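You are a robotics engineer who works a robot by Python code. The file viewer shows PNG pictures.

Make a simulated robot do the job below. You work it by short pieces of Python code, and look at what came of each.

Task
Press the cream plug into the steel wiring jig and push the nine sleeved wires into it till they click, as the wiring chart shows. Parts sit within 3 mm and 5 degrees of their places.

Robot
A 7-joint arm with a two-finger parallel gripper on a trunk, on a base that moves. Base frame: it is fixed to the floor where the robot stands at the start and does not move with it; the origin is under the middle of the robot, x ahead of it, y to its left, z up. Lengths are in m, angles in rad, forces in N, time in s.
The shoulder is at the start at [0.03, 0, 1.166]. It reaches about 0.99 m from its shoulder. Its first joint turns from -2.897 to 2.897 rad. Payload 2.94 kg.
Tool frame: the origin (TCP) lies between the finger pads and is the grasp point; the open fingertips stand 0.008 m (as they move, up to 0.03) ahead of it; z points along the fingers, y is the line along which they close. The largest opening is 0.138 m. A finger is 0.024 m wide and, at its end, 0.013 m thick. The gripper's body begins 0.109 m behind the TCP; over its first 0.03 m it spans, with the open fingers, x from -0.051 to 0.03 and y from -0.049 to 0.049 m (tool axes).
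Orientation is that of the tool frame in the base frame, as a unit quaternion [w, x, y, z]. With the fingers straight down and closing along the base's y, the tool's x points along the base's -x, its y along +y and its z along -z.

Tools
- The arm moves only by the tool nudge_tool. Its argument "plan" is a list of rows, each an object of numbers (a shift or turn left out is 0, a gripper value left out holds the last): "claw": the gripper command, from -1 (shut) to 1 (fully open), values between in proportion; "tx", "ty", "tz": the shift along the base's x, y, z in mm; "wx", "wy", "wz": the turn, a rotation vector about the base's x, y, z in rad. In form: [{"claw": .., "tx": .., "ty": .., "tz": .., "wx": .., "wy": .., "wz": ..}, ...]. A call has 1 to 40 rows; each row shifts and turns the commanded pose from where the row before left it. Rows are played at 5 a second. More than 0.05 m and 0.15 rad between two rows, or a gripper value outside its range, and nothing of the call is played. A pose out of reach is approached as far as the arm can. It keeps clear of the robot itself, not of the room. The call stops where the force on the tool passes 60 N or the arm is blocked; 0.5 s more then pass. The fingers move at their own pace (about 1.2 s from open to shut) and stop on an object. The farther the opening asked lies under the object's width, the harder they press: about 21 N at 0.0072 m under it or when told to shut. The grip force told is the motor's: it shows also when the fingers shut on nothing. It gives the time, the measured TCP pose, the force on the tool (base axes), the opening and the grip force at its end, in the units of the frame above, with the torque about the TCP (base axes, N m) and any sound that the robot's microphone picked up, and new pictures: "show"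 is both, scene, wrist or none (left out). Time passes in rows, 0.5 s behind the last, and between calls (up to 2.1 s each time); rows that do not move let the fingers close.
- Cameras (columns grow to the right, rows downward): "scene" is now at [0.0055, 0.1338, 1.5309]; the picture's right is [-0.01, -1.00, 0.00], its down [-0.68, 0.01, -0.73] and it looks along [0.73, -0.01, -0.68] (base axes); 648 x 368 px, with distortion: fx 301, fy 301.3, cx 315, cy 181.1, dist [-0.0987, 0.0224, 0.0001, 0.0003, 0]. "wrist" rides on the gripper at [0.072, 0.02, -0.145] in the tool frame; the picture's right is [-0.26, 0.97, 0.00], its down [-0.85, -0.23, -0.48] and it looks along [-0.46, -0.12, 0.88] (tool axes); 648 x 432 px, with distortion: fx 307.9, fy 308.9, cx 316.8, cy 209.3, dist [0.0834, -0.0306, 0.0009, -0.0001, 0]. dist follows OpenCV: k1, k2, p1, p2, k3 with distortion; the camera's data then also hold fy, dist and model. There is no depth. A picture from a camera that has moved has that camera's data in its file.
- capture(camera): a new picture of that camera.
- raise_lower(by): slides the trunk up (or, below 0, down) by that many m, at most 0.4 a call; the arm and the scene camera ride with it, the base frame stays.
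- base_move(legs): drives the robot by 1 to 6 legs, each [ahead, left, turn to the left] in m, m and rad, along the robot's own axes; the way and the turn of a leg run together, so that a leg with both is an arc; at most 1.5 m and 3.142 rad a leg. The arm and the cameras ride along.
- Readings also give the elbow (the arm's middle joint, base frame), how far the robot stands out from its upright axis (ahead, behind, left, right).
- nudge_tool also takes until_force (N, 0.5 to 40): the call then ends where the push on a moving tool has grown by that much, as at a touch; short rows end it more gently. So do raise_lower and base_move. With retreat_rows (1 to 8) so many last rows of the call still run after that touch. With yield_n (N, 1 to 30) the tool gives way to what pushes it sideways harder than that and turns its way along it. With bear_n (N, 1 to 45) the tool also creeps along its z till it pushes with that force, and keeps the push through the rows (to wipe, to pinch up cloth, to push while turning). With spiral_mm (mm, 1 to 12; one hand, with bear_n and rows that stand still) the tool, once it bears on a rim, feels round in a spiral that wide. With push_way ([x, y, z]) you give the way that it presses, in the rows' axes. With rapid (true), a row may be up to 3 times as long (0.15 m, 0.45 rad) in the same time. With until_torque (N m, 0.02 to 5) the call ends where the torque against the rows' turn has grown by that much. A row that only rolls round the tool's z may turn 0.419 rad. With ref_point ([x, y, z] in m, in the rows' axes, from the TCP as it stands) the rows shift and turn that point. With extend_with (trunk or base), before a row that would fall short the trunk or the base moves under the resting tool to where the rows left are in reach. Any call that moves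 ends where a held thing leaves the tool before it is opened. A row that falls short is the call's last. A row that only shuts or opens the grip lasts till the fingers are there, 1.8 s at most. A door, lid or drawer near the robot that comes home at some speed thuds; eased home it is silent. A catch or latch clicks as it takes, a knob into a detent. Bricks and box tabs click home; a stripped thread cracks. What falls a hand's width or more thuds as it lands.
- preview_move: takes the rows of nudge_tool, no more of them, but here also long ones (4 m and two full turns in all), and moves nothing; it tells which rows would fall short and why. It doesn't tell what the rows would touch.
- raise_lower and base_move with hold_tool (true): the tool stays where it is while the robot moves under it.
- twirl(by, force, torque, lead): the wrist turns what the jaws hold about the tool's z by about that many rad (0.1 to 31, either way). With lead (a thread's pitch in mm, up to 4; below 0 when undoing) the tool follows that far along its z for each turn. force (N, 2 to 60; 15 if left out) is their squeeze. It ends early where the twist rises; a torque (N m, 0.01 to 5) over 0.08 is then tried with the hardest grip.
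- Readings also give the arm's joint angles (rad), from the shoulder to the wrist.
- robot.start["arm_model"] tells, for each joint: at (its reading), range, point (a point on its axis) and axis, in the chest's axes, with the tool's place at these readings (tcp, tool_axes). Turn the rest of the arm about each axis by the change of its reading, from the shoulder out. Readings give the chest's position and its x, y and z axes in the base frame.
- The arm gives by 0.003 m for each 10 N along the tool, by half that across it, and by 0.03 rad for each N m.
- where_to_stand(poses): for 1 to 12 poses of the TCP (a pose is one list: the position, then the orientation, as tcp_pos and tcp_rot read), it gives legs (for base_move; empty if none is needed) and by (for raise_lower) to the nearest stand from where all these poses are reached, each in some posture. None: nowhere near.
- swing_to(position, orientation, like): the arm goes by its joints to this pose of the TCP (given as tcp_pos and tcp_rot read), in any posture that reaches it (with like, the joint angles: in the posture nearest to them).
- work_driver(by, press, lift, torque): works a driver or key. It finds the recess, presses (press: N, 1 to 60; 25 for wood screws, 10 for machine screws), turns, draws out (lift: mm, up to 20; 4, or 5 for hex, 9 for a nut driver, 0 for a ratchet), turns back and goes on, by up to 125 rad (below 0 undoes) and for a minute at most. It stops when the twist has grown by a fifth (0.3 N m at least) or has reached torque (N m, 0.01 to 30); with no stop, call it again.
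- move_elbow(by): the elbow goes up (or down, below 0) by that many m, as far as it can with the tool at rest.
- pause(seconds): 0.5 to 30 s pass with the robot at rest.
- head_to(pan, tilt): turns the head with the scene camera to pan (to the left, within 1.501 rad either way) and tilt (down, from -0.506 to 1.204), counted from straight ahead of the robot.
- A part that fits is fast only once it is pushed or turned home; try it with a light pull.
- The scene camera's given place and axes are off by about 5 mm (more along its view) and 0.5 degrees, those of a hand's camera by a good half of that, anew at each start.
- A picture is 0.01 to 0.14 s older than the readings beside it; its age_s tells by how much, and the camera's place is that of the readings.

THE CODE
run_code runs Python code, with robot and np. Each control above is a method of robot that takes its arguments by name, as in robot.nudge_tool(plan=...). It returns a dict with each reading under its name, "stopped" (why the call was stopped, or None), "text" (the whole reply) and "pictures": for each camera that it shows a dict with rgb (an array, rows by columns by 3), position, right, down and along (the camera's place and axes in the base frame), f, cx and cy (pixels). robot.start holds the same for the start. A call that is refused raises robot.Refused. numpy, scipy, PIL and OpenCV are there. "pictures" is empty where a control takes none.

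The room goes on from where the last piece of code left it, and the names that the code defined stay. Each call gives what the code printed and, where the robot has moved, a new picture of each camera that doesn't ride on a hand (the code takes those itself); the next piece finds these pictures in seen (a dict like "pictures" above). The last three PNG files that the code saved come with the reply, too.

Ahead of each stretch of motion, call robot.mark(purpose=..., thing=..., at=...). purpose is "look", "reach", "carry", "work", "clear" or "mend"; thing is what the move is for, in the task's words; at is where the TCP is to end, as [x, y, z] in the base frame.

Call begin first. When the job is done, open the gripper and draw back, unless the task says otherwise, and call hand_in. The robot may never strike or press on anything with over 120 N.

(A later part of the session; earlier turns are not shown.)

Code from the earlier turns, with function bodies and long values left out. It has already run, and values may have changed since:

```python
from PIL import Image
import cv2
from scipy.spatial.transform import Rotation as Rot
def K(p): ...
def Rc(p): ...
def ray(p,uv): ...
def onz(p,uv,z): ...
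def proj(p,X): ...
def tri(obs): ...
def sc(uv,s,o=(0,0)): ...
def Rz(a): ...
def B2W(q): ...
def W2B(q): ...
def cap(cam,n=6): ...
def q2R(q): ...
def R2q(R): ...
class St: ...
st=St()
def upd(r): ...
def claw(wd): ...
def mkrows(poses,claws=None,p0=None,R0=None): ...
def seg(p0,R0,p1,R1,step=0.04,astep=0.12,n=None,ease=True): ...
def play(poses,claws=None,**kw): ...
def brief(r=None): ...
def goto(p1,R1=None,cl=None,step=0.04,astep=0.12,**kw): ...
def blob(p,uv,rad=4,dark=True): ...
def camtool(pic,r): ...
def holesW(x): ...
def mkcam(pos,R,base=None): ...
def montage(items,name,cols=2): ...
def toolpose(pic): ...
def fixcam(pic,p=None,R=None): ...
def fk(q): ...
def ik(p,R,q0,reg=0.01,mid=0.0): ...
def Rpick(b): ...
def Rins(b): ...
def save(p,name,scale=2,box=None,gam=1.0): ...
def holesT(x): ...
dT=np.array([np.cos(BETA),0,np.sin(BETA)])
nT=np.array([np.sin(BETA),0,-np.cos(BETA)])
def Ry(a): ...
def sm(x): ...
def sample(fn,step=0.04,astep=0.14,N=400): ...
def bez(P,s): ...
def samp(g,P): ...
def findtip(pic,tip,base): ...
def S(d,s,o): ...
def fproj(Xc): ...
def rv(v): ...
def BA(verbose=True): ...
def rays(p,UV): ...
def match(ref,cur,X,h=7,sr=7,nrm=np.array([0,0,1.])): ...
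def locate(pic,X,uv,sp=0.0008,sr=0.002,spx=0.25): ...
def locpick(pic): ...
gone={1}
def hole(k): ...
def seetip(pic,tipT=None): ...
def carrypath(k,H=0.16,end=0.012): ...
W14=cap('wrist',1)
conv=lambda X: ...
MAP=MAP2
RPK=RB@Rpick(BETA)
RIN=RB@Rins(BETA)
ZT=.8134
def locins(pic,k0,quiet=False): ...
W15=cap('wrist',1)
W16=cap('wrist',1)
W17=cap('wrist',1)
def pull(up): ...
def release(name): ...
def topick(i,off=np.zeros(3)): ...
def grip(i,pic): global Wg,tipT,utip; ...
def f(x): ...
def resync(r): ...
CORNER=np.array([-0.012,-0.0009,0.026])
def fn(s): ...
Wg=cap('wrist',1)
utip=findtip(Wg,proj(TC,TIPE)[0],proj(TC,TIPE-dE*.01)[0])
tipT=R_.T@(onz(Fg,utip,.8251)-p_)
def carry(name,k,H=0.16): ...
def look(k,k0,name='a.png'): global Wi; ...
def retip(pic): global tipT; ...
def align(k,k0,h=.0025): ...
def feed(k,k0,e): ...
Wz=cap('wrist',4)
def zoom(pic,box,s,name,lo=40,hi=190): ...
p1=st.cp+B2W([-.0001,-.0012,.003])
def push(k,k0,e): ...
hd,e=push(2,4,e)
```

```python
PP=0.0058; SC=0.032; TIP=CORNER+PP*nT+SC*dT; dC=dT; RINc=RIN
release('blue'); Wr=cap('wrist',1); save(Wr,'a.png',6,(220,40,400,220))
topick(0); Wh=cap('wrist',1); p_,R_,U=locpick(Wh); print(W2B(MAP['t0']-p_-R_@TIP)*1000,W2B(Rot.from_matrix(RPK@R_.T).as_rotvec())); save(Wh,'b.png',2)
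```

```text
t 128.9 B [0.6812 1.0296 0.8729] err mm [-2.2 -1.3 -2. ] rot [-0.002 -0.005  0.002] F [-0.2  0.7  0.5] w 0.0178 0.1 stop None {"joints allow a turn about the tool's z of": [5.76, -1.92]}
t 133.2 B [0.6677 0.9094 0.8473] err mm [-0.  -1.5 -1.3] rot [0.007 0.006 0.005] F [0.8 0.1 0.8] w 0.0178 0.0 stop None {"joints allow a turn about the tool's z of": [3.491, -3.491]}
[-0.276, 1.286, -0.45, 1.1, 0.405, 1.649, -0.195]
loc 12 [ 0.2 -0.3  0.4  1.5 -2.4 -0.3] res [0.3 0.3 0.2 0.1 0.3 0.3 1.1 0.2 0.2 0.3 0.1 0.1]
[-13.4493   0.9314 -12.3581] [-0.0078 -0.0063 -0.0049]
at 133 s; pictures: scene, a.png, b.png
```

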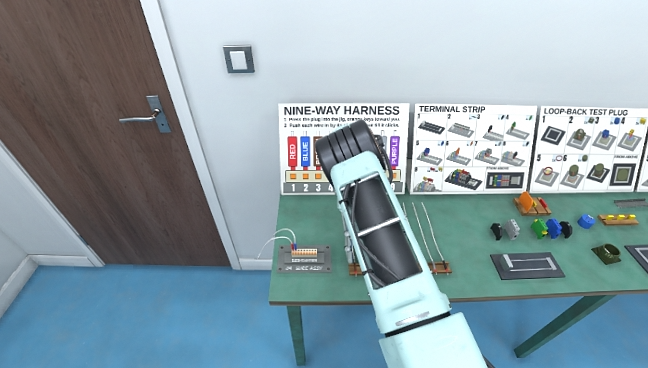

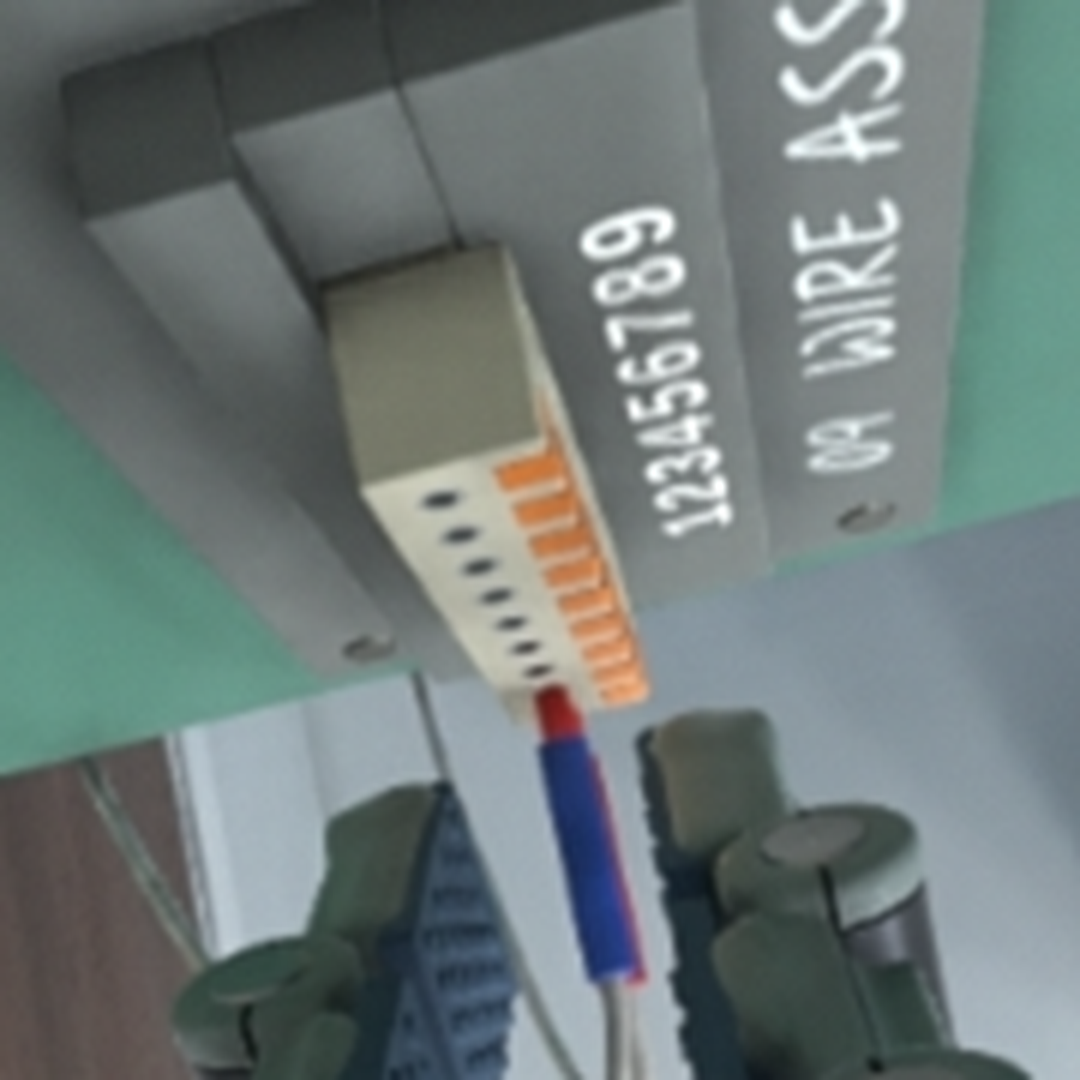

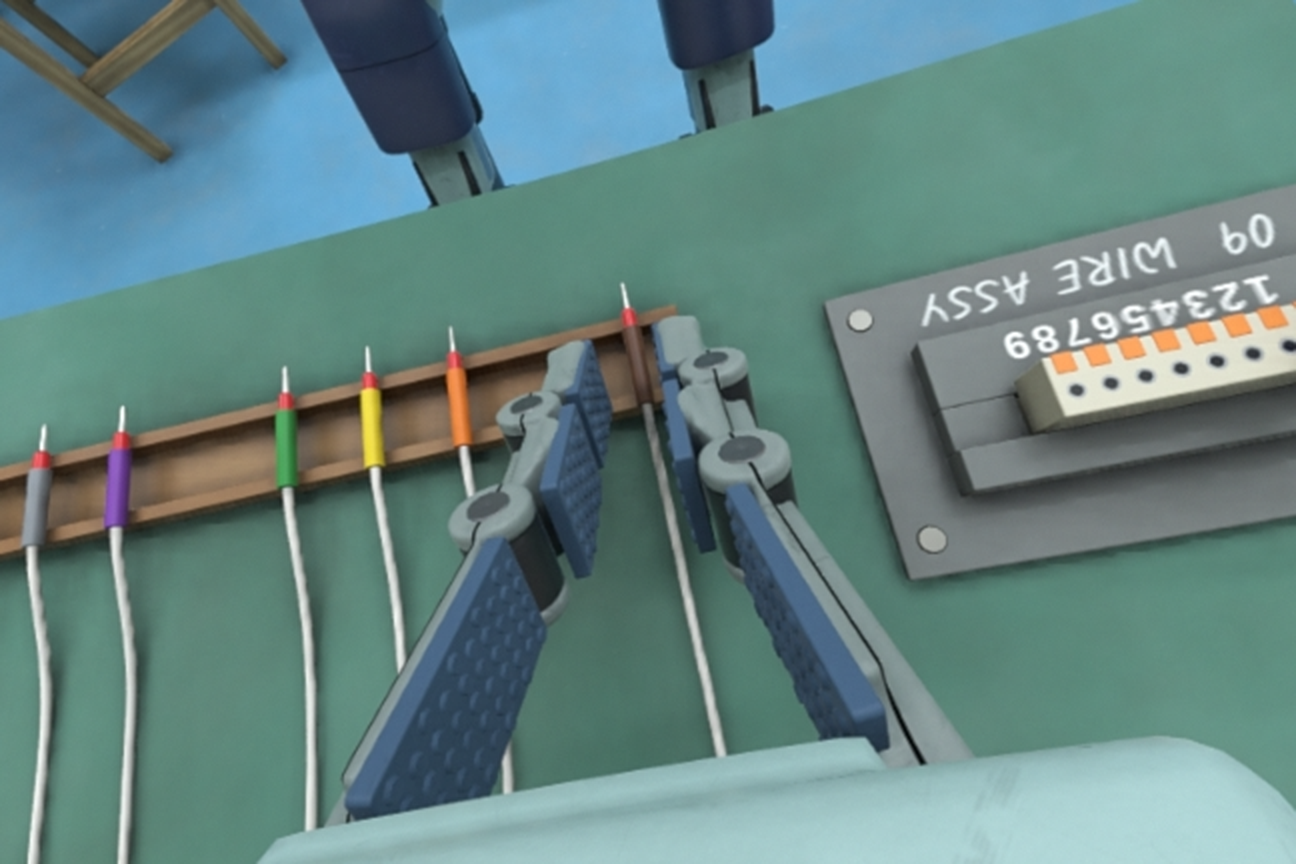

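```python
def grip(i,pic):
    global tipT,utip,Wg
    p_,R_,U=locpick(pic); cur=fixcam(pic,p_,R_); t=MAP['t%d'%i]
    t2=onz(cur,findtip(pic,proj(cur,t)[0],proj(cur,t+B2W([.01,0,0]))[0]),ZT); print('wire moved',W2B(t2-t)*1000); assert np.linalg.norm(t2-t)<.002
    dR=Rot.from_matrix(RPK@R_.T).as_rotvec()*.6; dp=t2-rv(dR)@R_@TIP-p_+B2W([0,0,-.0003])
    ps=seg(st.cp,st.cR,st.cp+dp,rv(dR)@st.cR,n=3); play(ps); brief()
    w=cap('wrist',1); p_,R_,U=locpick(w); e=t2-p_-R_@TIP; print('tip err',W2B(e)*1000); assert np.linalg.norm(e)<.003
    p1=st.cp+e*.9; play([(p1,st.cR),(p1,st.cR)],[None,-1]); brief(); gone.add(i)
    Wg=cap('wrist',1); p_,R_,U=locpick(Wg); utip=seetip(Wg); tipT=R_.T@(onz(fixcam(Wg,p_,R_),utip,ZT)-p_); d=tipT-TIP
    print('grip: along, side, deeper',np.round([d@dT*1000,d[1]*1000,d@nT*1000],2),utip)
    assert .005<st.r['gripper_width']<.007 and -.0013<d@nT<.0011
grip(0,Wh); save(Wg,'a.png',8,(250,130,390,250),.8)
```

```text
loc 12 [ 0.2 -0.3  0.4  1.5 -2.4 -0.3] res [0.3 0.3 0.2 0.1 0.3 0.3 1.1 0.2 0.2 0.3 0.1 0.1]
wire moved [-0.0374  0.0561  0.    ]
t 134.5 B [0.6524 0.9108 0.8352] err mm [-1.8 -1.1 -0.9] rot [0.004 0.007 0.009] F [-0.5  0.3  0.4] w 0.0178 0.1 stop None {"joints allow a turn about the tool's z of": [3.491, -3.665]}
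loc 10 [-0.6 -0.6  0.3 -0.6  0.7  0.3] res [0.6 0.3 0.2 0.1 0.2 0.1 0.2 0.1 0.1 0.1]
tip err [ 0.7034 -0.9865 -1.528 ]
t 135.2 B [0.6538 0.9098 0.8324] err mm [-1.  -1.2 -2.3] rot [0.004 0.007 0.009] F [ 0.  -0.3  0.2] w 0.0059 20.5 stop None {"joints allow a turn about the tool's z of": [3.491, -3.665]}
loc 9 [ 0.2  0.1  0.3  1.4 -0.1 -0.8] res [0.4 0.2 0.1 0.2 0.1 0.2 0.1 0.2 0. ]
grip: along, side, deeper [-0.61  0.17  0.03] [309.5608 151.9709]
at 135 s; pictures: scene, a.png
```

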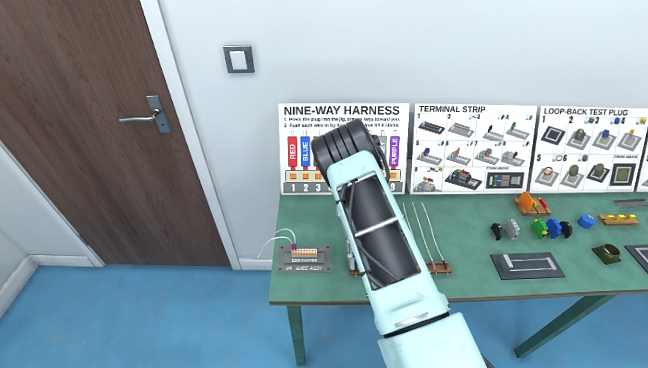

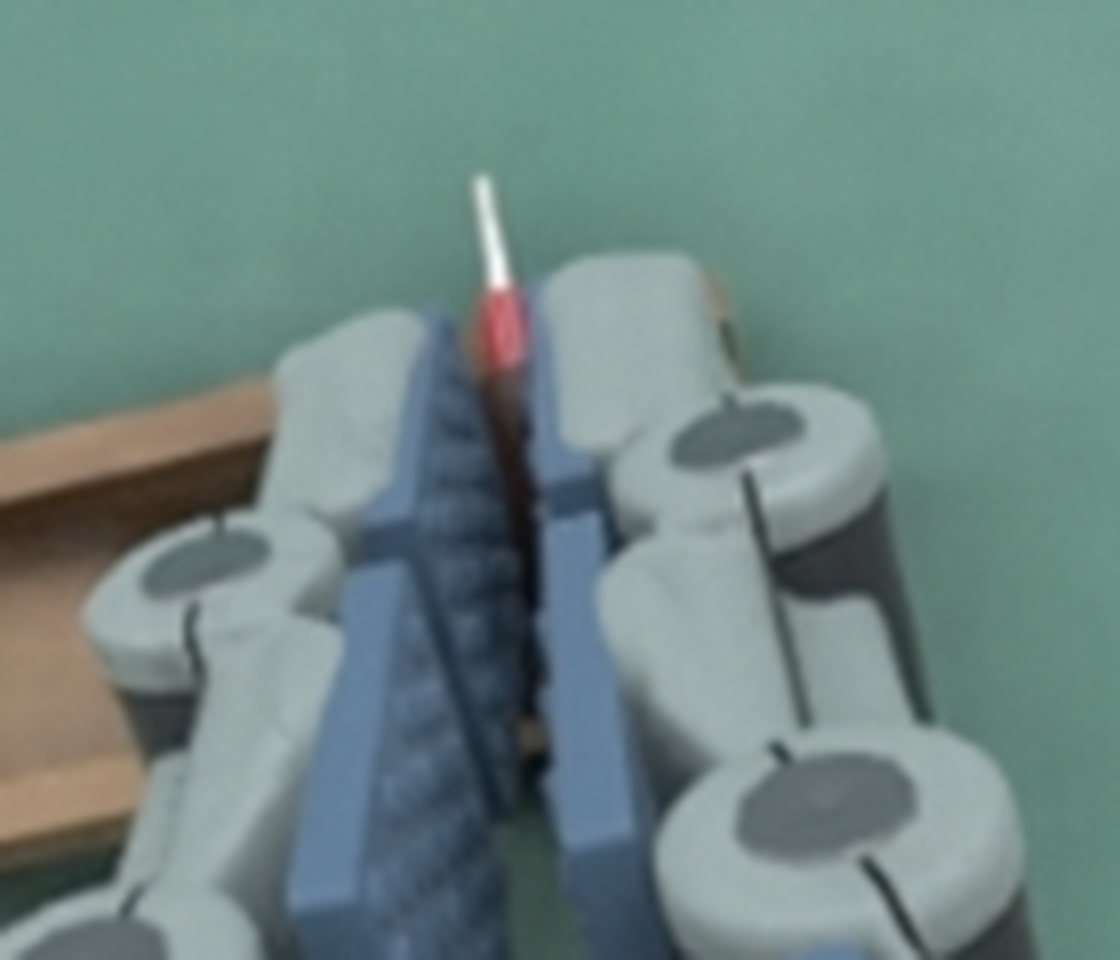

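```python
locins0=locins
F15=fixcam(W15,*locins0(W15,2))
XF=[hole(i)+B2W([-.0055,0,.0002]) for i in (3,5,7,9)]+[np.r_[(hole(i)+B2W([-.022,0,0]))[:2],.8132] for i in (1,3,5,7,9)]+[np.r_[(hole(1)+B2W([-.041,dv,0]))[:2],.8041] for dv in (.012,-.02,-.04)]
def locins(pic,k0,quiet=False):
    cur=fixcam(pic); X=[];U=[];SG=[]
    for x in XF[4:]:
        m=match(F15,cur,x,h=8,sr=7)
        if m and m[1]>.8: X.append(x);U.append(m[0]);SG.append(.25)
    if len(X)>=3: cur=fixcam(pic,*locate(pic,np.array(X),np.array(U))[:2])
    for x in XF[:4]:
        m=match(F15,cur,x,h=4,sr=3)
        if m and m[1]>.85: X.append(x);U.append(m[0]);SG.append(.2)
    nh=0
    for i in range(k0,10):
        x=hole(i); u=proj(cur,x)[0]; b=blob(pic,u,3 if np.linalg.norm(x-cur['position'])>.172 else 4)
        if np.linalg.norm(b-u)<1.5: X.append(x);U.append(b);SG.append(.08);nh+=1
    X,U,SG=np.array(X),np.array(U),np.repeat(SG,2)
    p,R,o=locate(pic,X,U,spx=SG)
    if not quiet: print('loc',len(X),nh,np.round(o.x*1000,1),'res',np.round(np.abs(o.fun[:-6]*SG).reshape(-1,2).max(1),1))
    return p,R
for Wk,k0 in [(W14,1),(W16,3),(W17,3),(Wz,4)]:
    a=locins0(Wk,k0,True); b=locins(Wk,k0); c=locins(Wk,10,True); print([W2B(x[0]+x[1]@TIP-a[0]-a[1]@TIP)*1000 for x in (b,c)])
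AIM=B2W([0,-.0005,0])
def align(k,k0,h=.003):
    p_,R_=locins(Wi,k0,True); e=p_+R_@tipT-hole(k)-AIM+B2W([.0005,.0005,0])
    ps=seg(st.cp,st.cR,st.cp-e+[0,0,h],st.cR,n=2); play(ps+[ps[-1]]); brief()
carry('brown',3); e=look(3,3); save(cap('scene',1),'b.png',6,(230,170,460,310))
```

```text
loc [ 0.3 -0.9 -0.3  0.5 -0.4 -2.3] res 0.08
loc 21 9 [ 0.5  0.  -0.1  3.8  0.2 -0.4] res [0.1 0.1 0.  0.1 0.1 0.1 0.1 0.2 0.1 0.1 0.1 0.1 0.  0.  0.  0.  0.  0.  0.1 0.1 0.1]
[array([ 0.1129,  0.5046, -0.3209]), array([ 0.1307,  0.5358, -0.357 ])]
loc 19 7 [-1.1 -0.1  0.6  3.1 -1.1 -1. ] res [0.1 0.1 0.  0.1 0.1 0.1 0.  0.1 0.2 0.1 0.1 0.1 0.1 0.1 0.  0.  0.  0.  0.1]
[array([ 0.0206,  0.3074, -0.1562]), array([-0.0057,  0.5207, -0.3287])]
loc 19 7 [-1.   0.5 -0.4  1.2 -0.9 -3.3] res [0.2 0.  0.  0.2 0.1 0.2 0.1 0.1 0.4 0.  0.1 0.  0.1 0.1 0.1 0.  0.  0.1 0. ]
[array([ 0.0071,  0.2683, -0.1176]), array([-0.0756,  0.4543, -0.198 ])]
loc 18 6 [ 0.3 -0.9 -1.   0.4 -1.2 -3. ] res [0.  0.1 0.1 0.1 0.1 0.2 0.1 0.1 0.4 0.2 0.4 0.3 0.2 0.  0.1 0.  0.1 0.1]
[array([ 0.0141,  0.0687, -0.0145]), array([-0.0588, -0.0878,  0.1606])]
t 140.5 B [0.6802 1.0417 0.8833] err mm [-2.7  1.   0.2] rot [-0.001 -0.002  0.009] F [-0.8 -0.1 -0.1] w 0.0059 20.1 stop None {"joints allow a turn about the tool's z of": [5.76, -2.094]}
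[0.187, 0.827, 0.148, 1.939, 1.063, 0.787, -2.58]
loc 19 7 [-0.7 -0.7 -0.3  0.3 -0.9 -2. ] res [0.  0.  0.  0.1 0.1 0.1 0.1 0.  0.  0.1 0.1 0.2 0.  0.  0.  0.  0.1 0.  0. ]
tip-hole [-1.8145 -1.0895  9.2562] [ 0.0011 -0.0051 -1.    ]
at 141 s; pictures: scene, a.png, b.png
```

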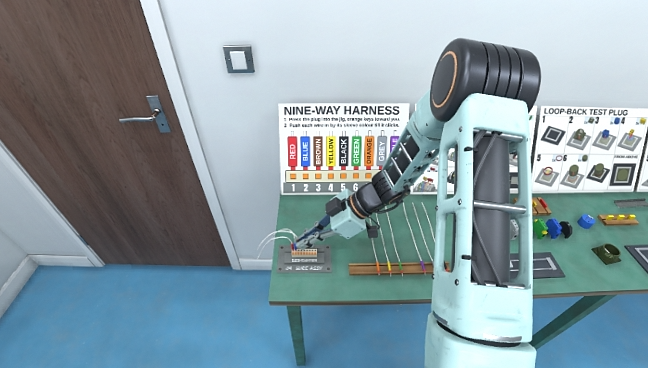

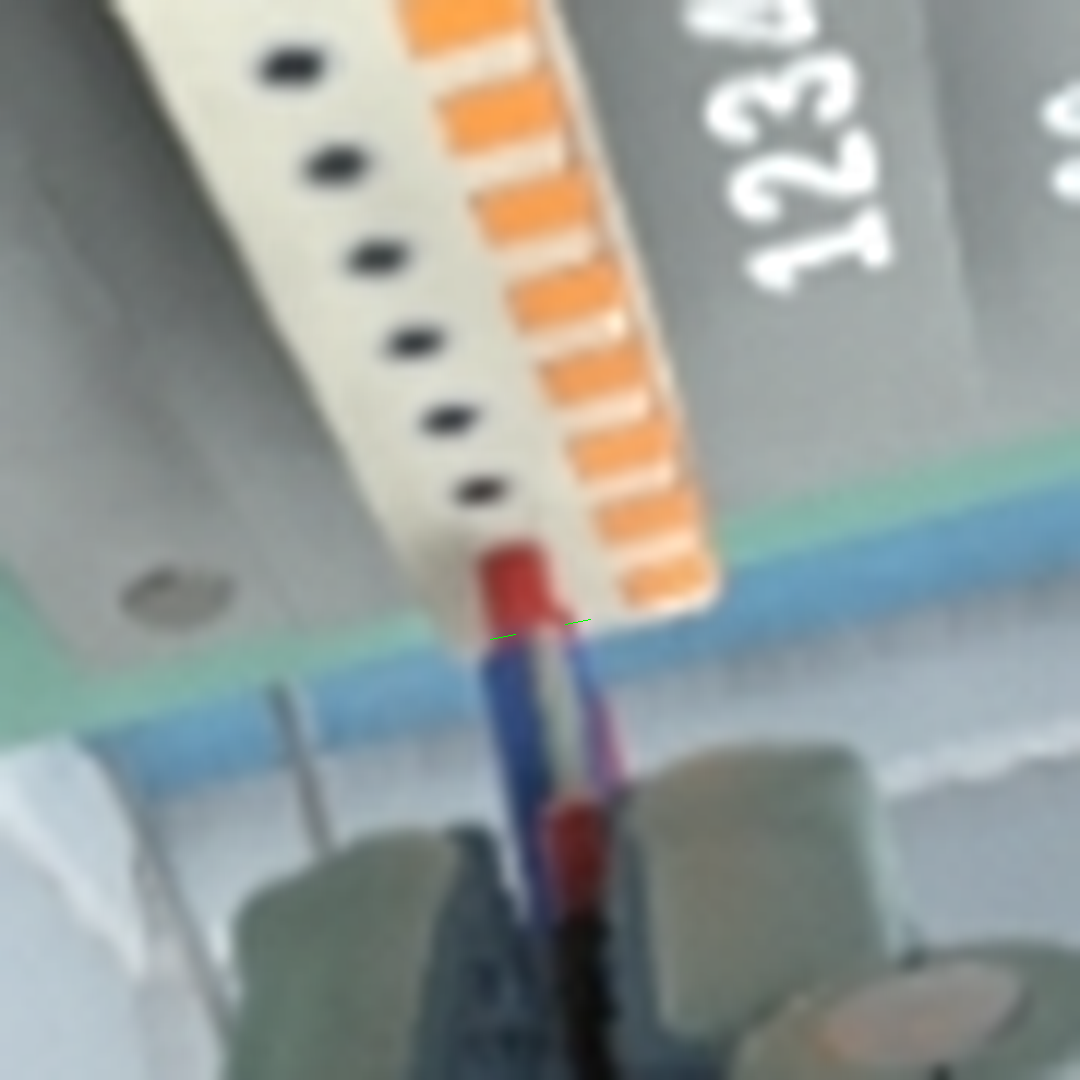

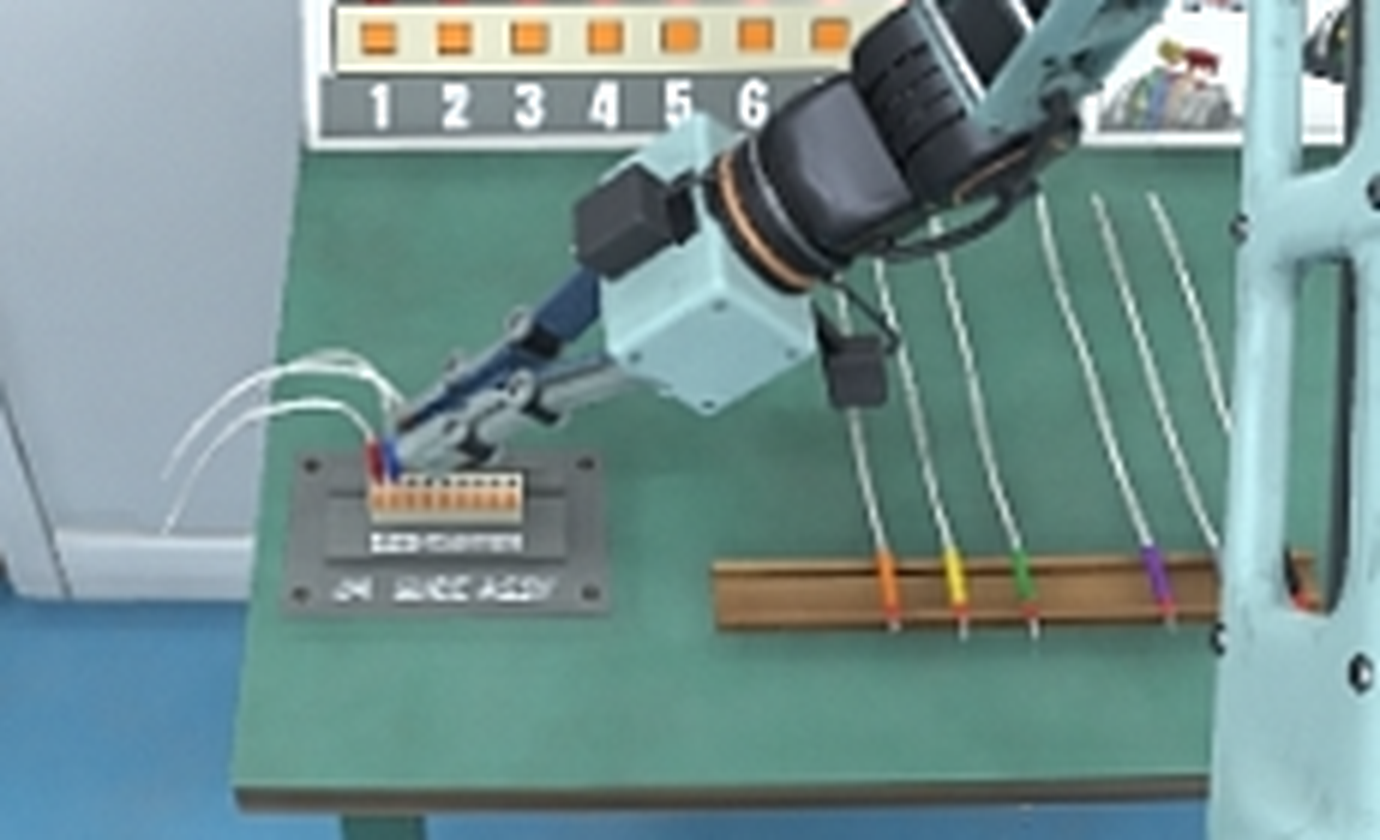

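```python
AIM=B2W([0,-.0003,0])
def insert(name,k,rt=True):
    global e
    robot.mark(purpose='work',thing=name+' wire',at=list(hole(k)-RINc@tipT-[0,0,.01]))
    if rt: retip(Wi)
    align(k,k); e=look(k,k+1,'b.png'); assert np.linalg.norm((e-AIM)[:2])<.002
    e=feed(k,k+1,e-AIM)
    if e[2]>-.0017: print('NOT ENTERED'); zoom(Wi,(292,138,324,170),30,'c.png',20,190); return False
    return home(k)
def home(k):
    global e
    hd,e=push(k,k+3,e)
    if not hd: print('NO CLICK'); return False
    return pull(max(st.r['force'][2],0)*.00036+.0017)
ok=insert('brown',3); print(ok)
```

```text
side shift px 0.55
t 142.0 B [0.6836 1.0426 0.8751] err mm [-1.   1.6 -1.8] rot [-0.001 -0.     0.005] F [-0.4 -0.5 -0.1] w 0.0059 20.0 stop None {"joints allow a turn about the tool's z of": [5.76, -2.094]}
loc 18 6 [-0.6 -0.3 -0.   1.  -0.8 -2.1] res [0.1 0.  0.1 0.1 0.1 0.2 0.1 0.1 0.1 0.  0.1 0.1 0.  0.  0.  0.  0.1 0. ]
tip-hole [-0.619  -1.424   2.8425] [ 0.0001 -0.006  -1.    ]
t 143.2 B [0.6841 1.0428 0.8704] err mm [-1.1  0.7  0.9] rot [0.002 0.    0.006] F [-1.1  2.4  2.6] w 0.0059 20.1 stop None {"joints allow a turn about the tool's z of": [5.76, -2.094]}
loc 18 6 [ 0.4 -0.7 -0.2  1.5 -1.7 -0.8] res [0.  0.  0.1 0.1 0.1 0.1 0.1 0.  0.3 0.1 0.2 0.1 0.1 0.1 0.1 0.1 0.  0.1]
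tip-hole [ 0.1108 -0.2143 -2.5222] [ 0.0002 -0.0018 -1.    ]
t 145.0 B [0.6827 1.0417 0.8612] err mm [-2.5 -0.8  1.7] rot [ 0.012 -0.001  0.007] F [0.4 2.5 6.4] w 0.0059 20.2 stop None {"joints allow a turn about the tool's z of": [5.76, -2.094], 'heard': 'snap'}
loc 14 4 [-0.2  0.8  0.5 -0.   0.1 -0.5] res [0.1 0.1 0.  0.1 0.1 0.1 0.1 0.1 0.3 0.1 0.1 0.  0.  0. ]
tip-hole [ -0.2926  -0.5755 -10.5525] [ 0.0024  0.0037 -1.    ]
t 145.6 B [0.6828 1.0418 0.8614] err mm [-2.4 -0.7 -2.1] rot [ 0.002 -0.003  0.006] F [-2.2  2.3 -0.1] w 0.0059 20.5 stop None {"joints allow a turn about the tool's z of": [5.76, -2.094]}
rose 0.200000000000089
False
at 146 s; pictures: scene, b.png, a.png
```

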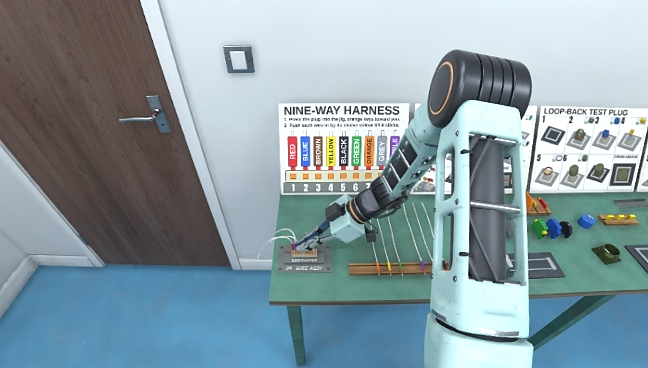

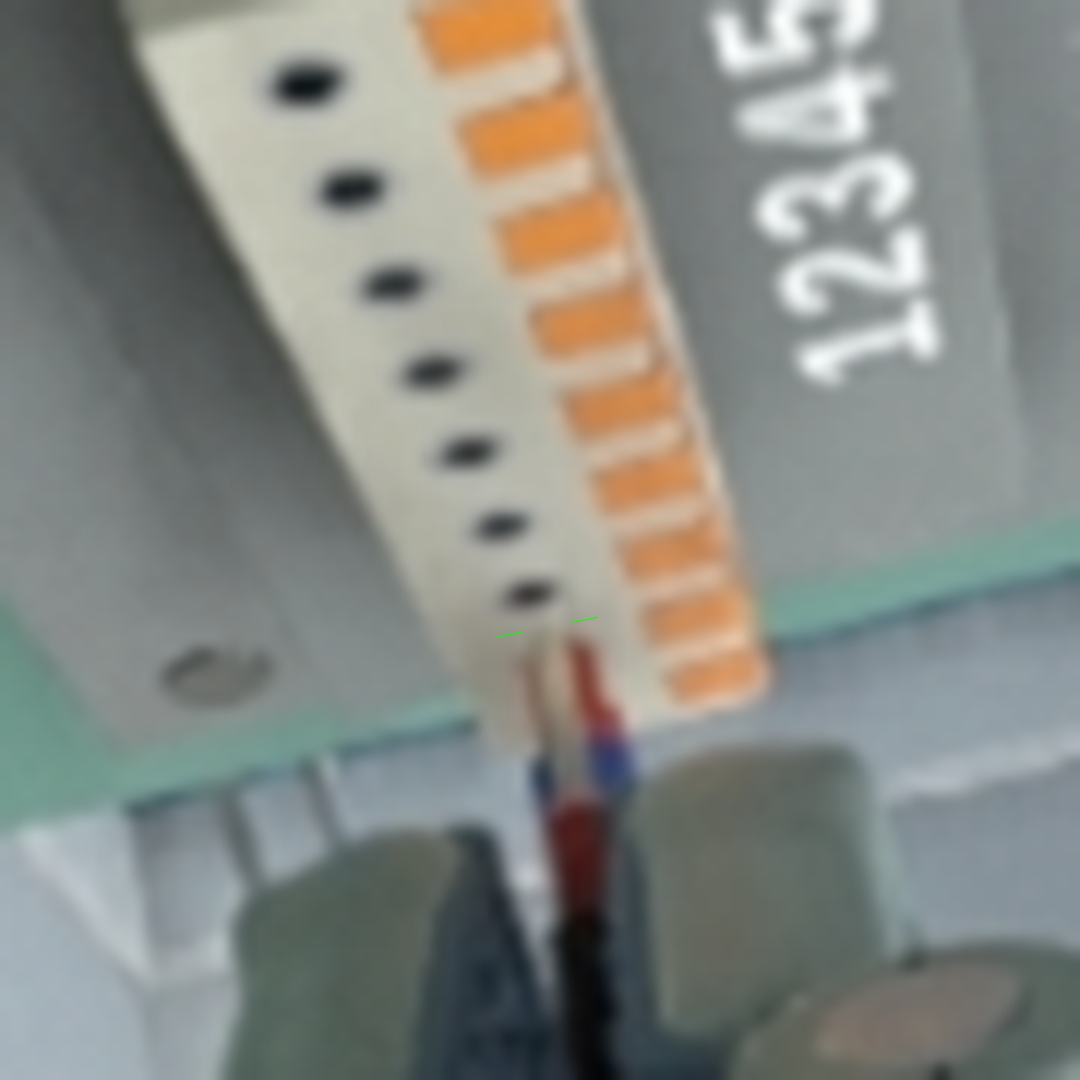

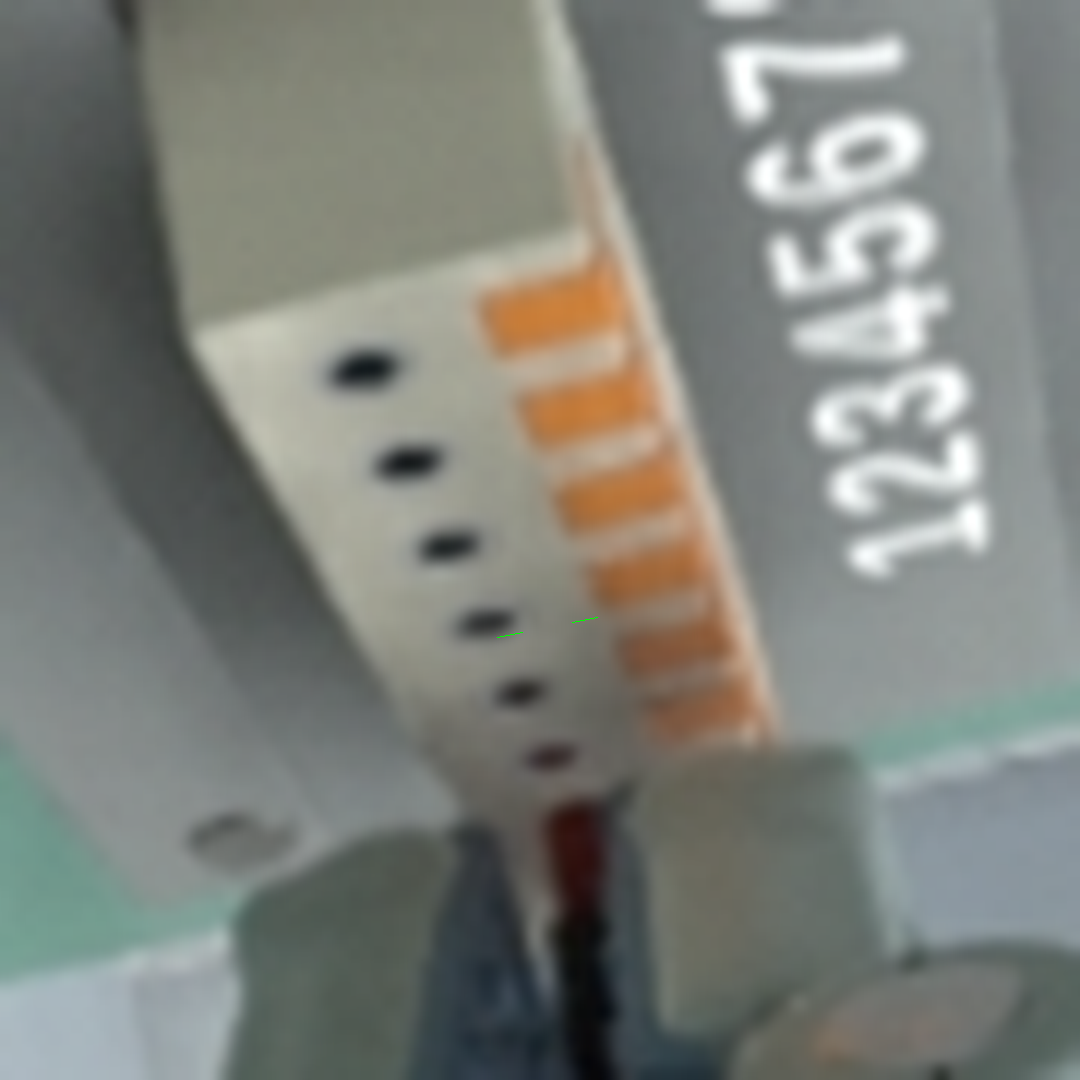

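```python
def home(k):
    global e
    hd,e=push(k,k+3,e)
    if not hd: print('NO CLICK'); return False
    return pull(.0055 if not st.r['stopped'] else .003)
def nxt(name,i):
    global Wr,Wh
    release(name); Wr=cap('wrist',1); save(Wr,'a.png',5,(220,40,400,220))
    topick(i); Wh=cap('wrist',1); save(Wh,'b.png',2)
    grip(i,Wh); save(Wg,'c.png',6,(250,130,390,250),.8)
ok=pull(.002); print(ok)
if ok: nxt('brown',3)
```

```text
t 146.2 B [0.6826 1.0416 0.8616] err mm [-2.6 -0.9 -3.9] rot [-0.007 -0.006  0.008] F [-1.   2.3 -4.1] w 0.0059 20.8 stop None {"joints allow a turn about the tool's z of": [5.76, -2.094]}
rose 0.19999999999997797
True
t 147.7 B [0.6848 1.0244 0.8756] err mm [-0.4 -0.5 -1.9] rot [-0.009 -0.006  0.007] F [ 0.5  0.3 -0.6] w 0.0183 0.0 stop None {"joints allow a turn about the tool's z of": [5.76, -2.094]}
t 151.8 B [0.6671 0.8179 0.8475] err mm [-0.9 -0.4 -1.1] rot [0.003 0.005 0.006] F [0.4 0.5 0. ] w 0.0183 0.1 stop None {"joints allow a turn about the tool's z of": [3.665, -3.316]}
[-0.194, 1.318, -0.581, 1.098, 0.408, 1.653, -0.37]
loc 12 [ 0.3  0.4 -0.2  1.   0.4  0.1] res [0.5 0.2 0.1 0.3 0.2 0.2 0.1 0.4 0.1 0.4 0.6 0.2]
wire moved [-0.0021  0.0838  0.    ]
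t 153.2 B [0.6543 0.8181 0.8346] err mm [-1.7  0.3 -0.4] rot [0.01  0.009 0.002] F [-0.3  0.3  0.3] w 0.0183 0.0 stop None {"joints allow a turn about the tool's z of": [3.665, -3.316]}
loc 12 [-0.   0.2 -0.7  0.   0.7  0.7] res [0.1 0.2 0.  0.2 0.1 0.3 0.1 0.4 0.1 0.2 0.9 0.2]
tip err [-0.3081 -0.1209 -0.3977]
t 153.9 B [0.6549 0.8158 0.8336] err mm [-0.9 -1.9 -1. ] rot [ 0.008 -0.001  0.004] F [-0.4 -0.1  0.1] w 0.0062 19.6 stop None {"joints allow a turn about the tool's z of": [3.665, -3.316]}
loc 11 [-0.4  0.6 -0.7 -0.9  1.3  0.5] res [0.2 0.1 0.2 0.2 0.3 0.1 0.4 0.1 0.2 0.9 0.2]
grip: along, side, deeper [ 0.83 -0.1   0.07] [308.7334 149.9941]
at 154 s; pictures: scene, a.png, b.png, c.png
```

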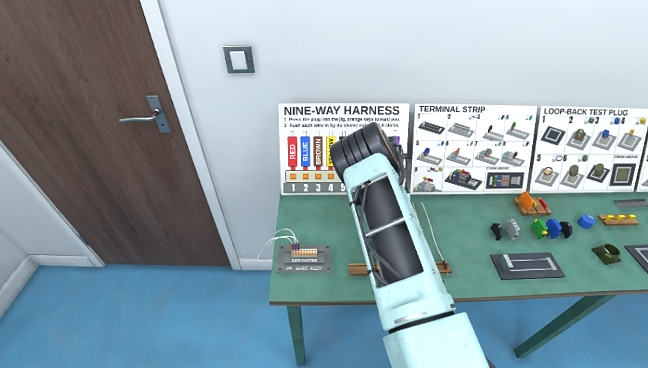

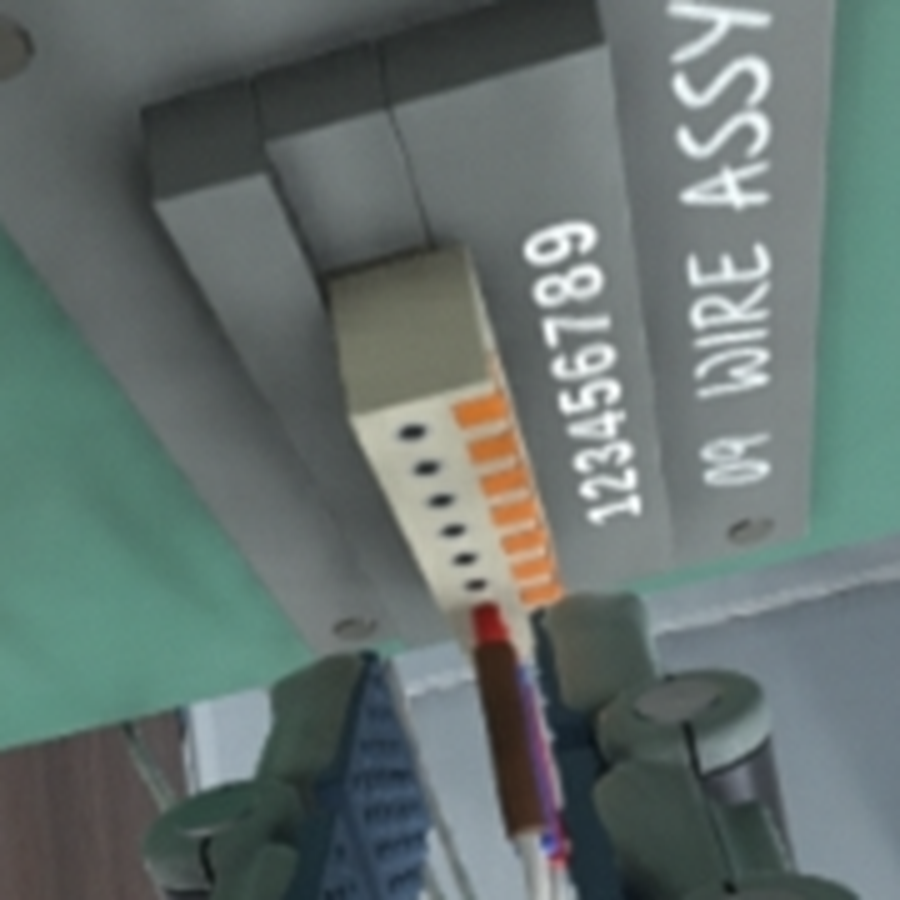

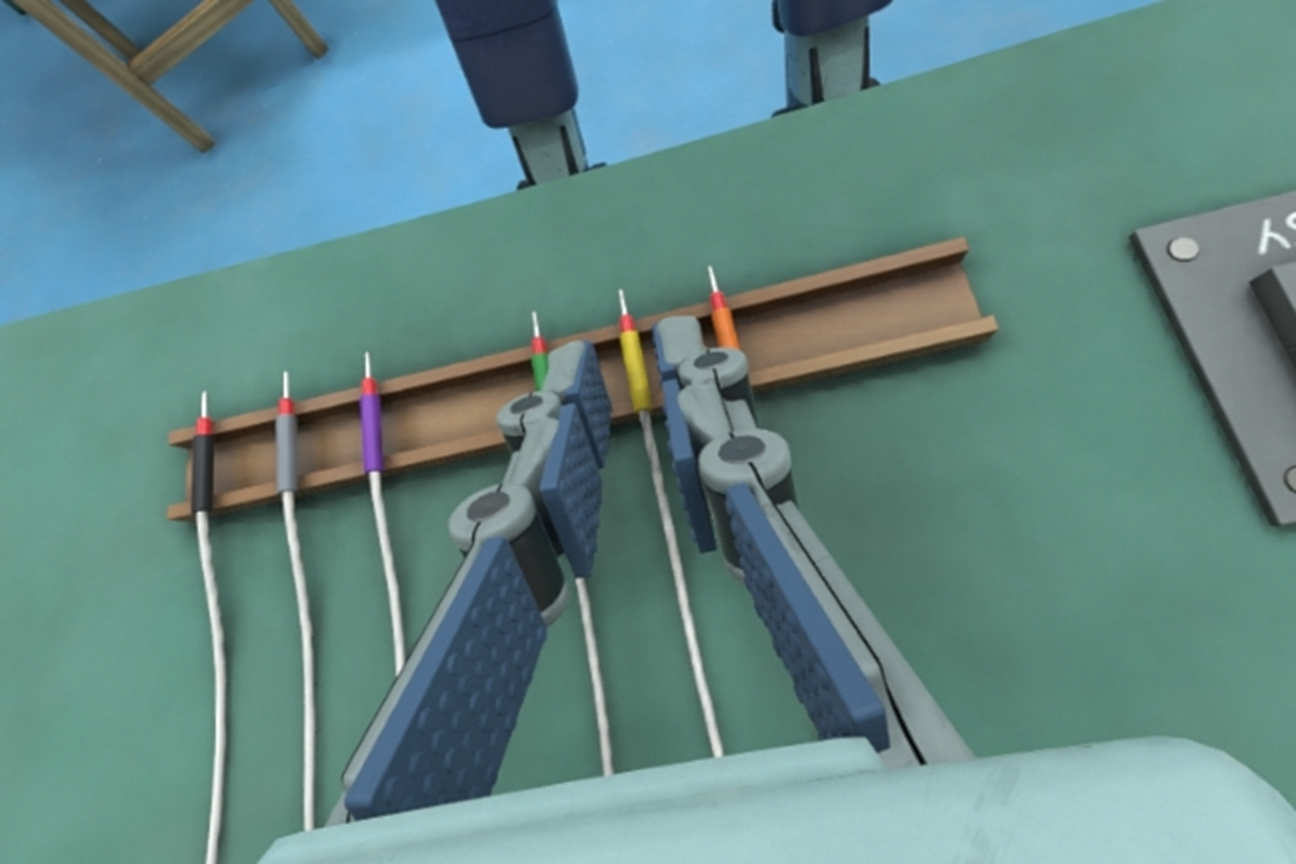

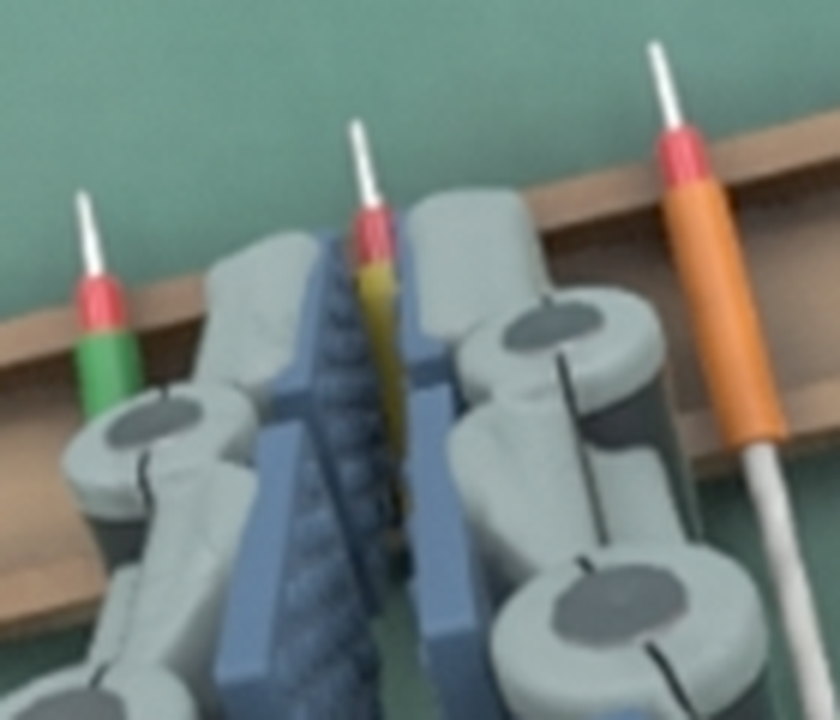

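```python
def carry(name,k,H=0.16):
    global tipT
    tipT=tipT+[0,.00018,0]
    robot.mark(purpose='carry',thing=name+' wire',at=list(hole(k)-RINc@tipT))
    a=st.cp+st.cR@tipT; b=hole(k)+B2W([.0022,-.0015,.010]); Ra=st.cR.copy(); Re=RINc; wv=Rot.from_matrix(Re@Ra.T).as_rotvec()
    def fn(s):
        R=rv(wv*sm((s-.04)/.86))@Ra
        return bez([a,a+[0,0,H*1.35],b+B2W([0,-.05,H*.95]),b+B2W([0,-.012,.02]),b],s)-R@tipT,R
    ps,tt=sample(fn,step=.03,astep=.115); t=robot.preview_move(plan=mkrows(ps))['text']; assert t.startswith('every row'),t
    play(ps+[ps[-1]]); brief(); print(st.r['joint angles'])
    assert not st.r['stopped']
def align(k,k0,h=.003):
    p_,R_=locins(Wi,k0,True); e=p_+R_@tipT-hole(k)-AIM+B2W([.0001,.0001,0])
    ps=seg(st.cp,st.cR,st.cp-e+[0,0,h],st.cR,n=2); play(ps+[ps[-1]]); brief()
carry('yellow',4); e=look(4,4); save(cap('scene',1),'b.png',5,(230,170,460,310))
```

```text
t 159.1 B [0.6822 1.0353 0.8812] err mm [-2.3  1.9 -3.3] rot [-0.002 -0.005  0.002] F [ 0.   0.  -0.2] w 0.0062 19.5 stop None {"joints allow a turn about the tool's z of": [5.76, -2.094]}
[0.103, 0.819, 0.026, 1.943, 1.141, 0.86, -2.639]
loc 18 6 [-0.4  0.  -0.8  0.4 -0.5 -1.6] res [0.  0.  0.1 0.  0.  0.  0.1 0.1 0.2 0.1 0.1 0.1 0.1 0.  0.  0.1 0.  0.1]
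tip-hole [-0.9537 -1.0263  9.2056] [ 0.0064 -0.0029 -1.    ]
at 160 s; pictures: scene, a.png, b.png
```

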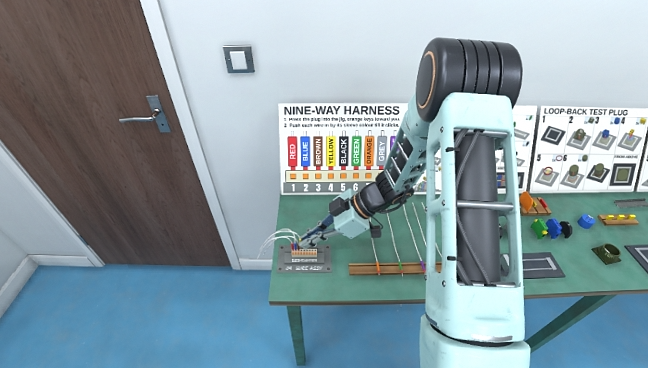

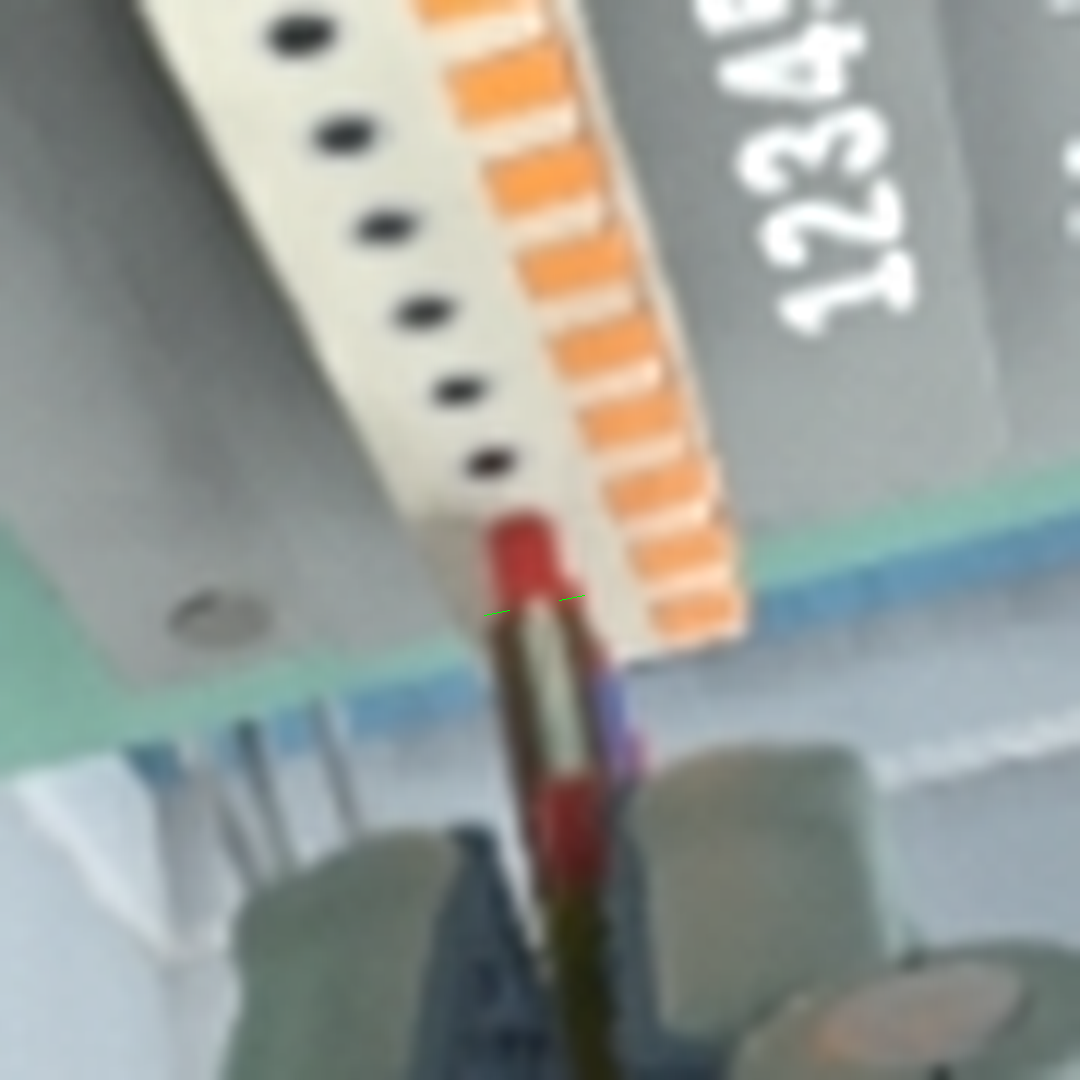

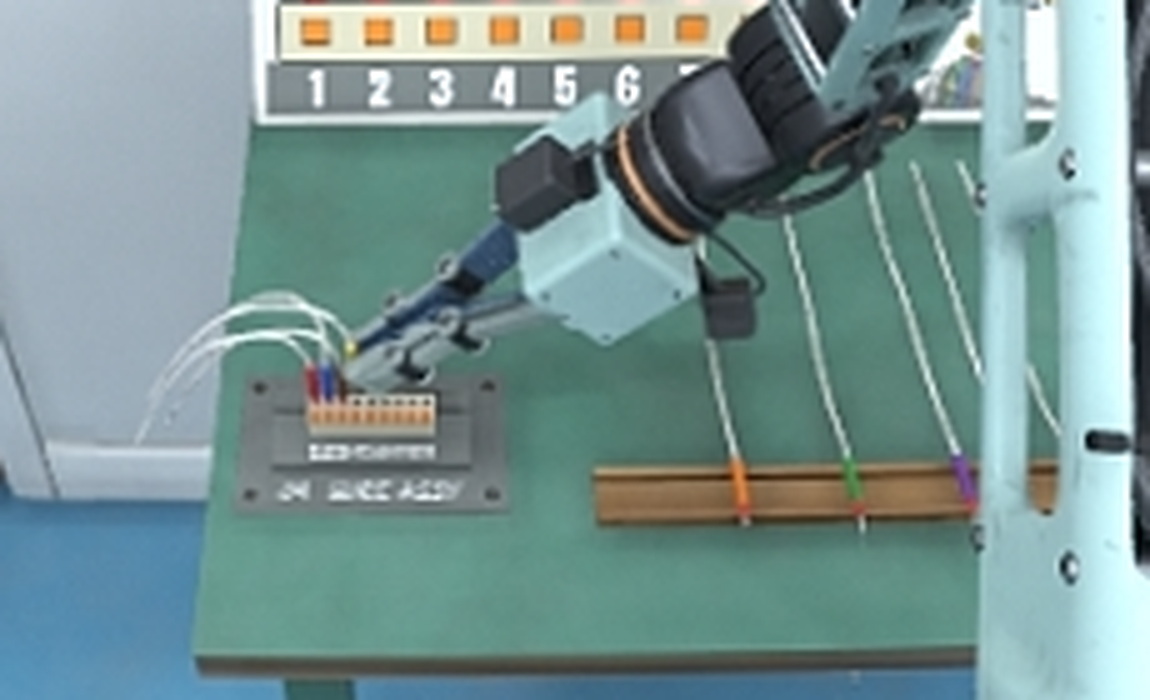

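```python
ok=insert('yellow',4,rt=False); print(ok)
```

```text
t 160.5 B [0.6839 1.0345 0.8773] err mm [-1.4  0.5 -1. ] rot [-0.002 -0.005  0.002] F [ 0.1 -0.9 -0.2] w 0.0062 20.2 stop None {"joints allow a turn about the tool's z of": [5.76, -2.094]}
loc 17 5 [-0.9 -0.4 -1.3 -0.4  0.5 -0.9] res [0.1 0.1 0.  0.  0.  0.1 0.1 0.1 0.1 0.1 0.1 0.1 0.1 0.1 0.  0.  0. ]
tip-hole [ 1.1107 -0.3256  2.9405] [ 0.007 -0.004 -1.   ]
t 161.5 B [0.6827 1.0341 0.8702] err mm [-1.6  0.  -0.7] rot [-0.002 -0.006  0.005] F [0.4 0.9 2.4] w 0.0062 19.9 stop None {"joints allow a turn about the tool's z of": [5.76, -2.094]}
loc 16 5 [-0.5 -0.1 -0.9 -0.8 -0.9 -0.2] res [0.1 0.  0.  0.  0.  0.2 0.1 0.1 0.1 0.1 0.1 0.1 0.  0.1 0.1 0. ]
tip-hole [-0.1118 -1.2613 -3.3757] [ 0.0064 -0.0017 -1.    ]
t 162.8 B [0.6828 1.0343 0.8631] err mm [-1.4 -0.2  1.5] rot [-0.    -0.007  0.005] F [-0.8 -1.9  6.8] w 0.0062 20.0 stop None {"joints allow a turn about the tool's z of": [5.76, -2.094], 'heard': 'snap'}
loc 13 3 [ 0.5 -0.8  0.1  0.6 -0.5 -1.6] res [0.1 0.  0.  0.1 0.  0.1 0.  0.  0.1 0.1 0.  0.  0. ]
tip-hole [  0.0394  -1.3193 -10.5621] [ 0.0089  0.0002 -1.    ]
t 164.3 B [0.6817 1.0352 0.8659] err mm [-2.6  0.7 -1.2] rot [-0.009 -0.004  0.004] F [-0.3  1.  -6.6] w 0.0062 19.7 stop None {"joints allow a turn about the tool's z of": [5.76, -2.094]}
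rose 2.8000000000000247
False
at 164 s; pictures: scene, b.png, a.png
```

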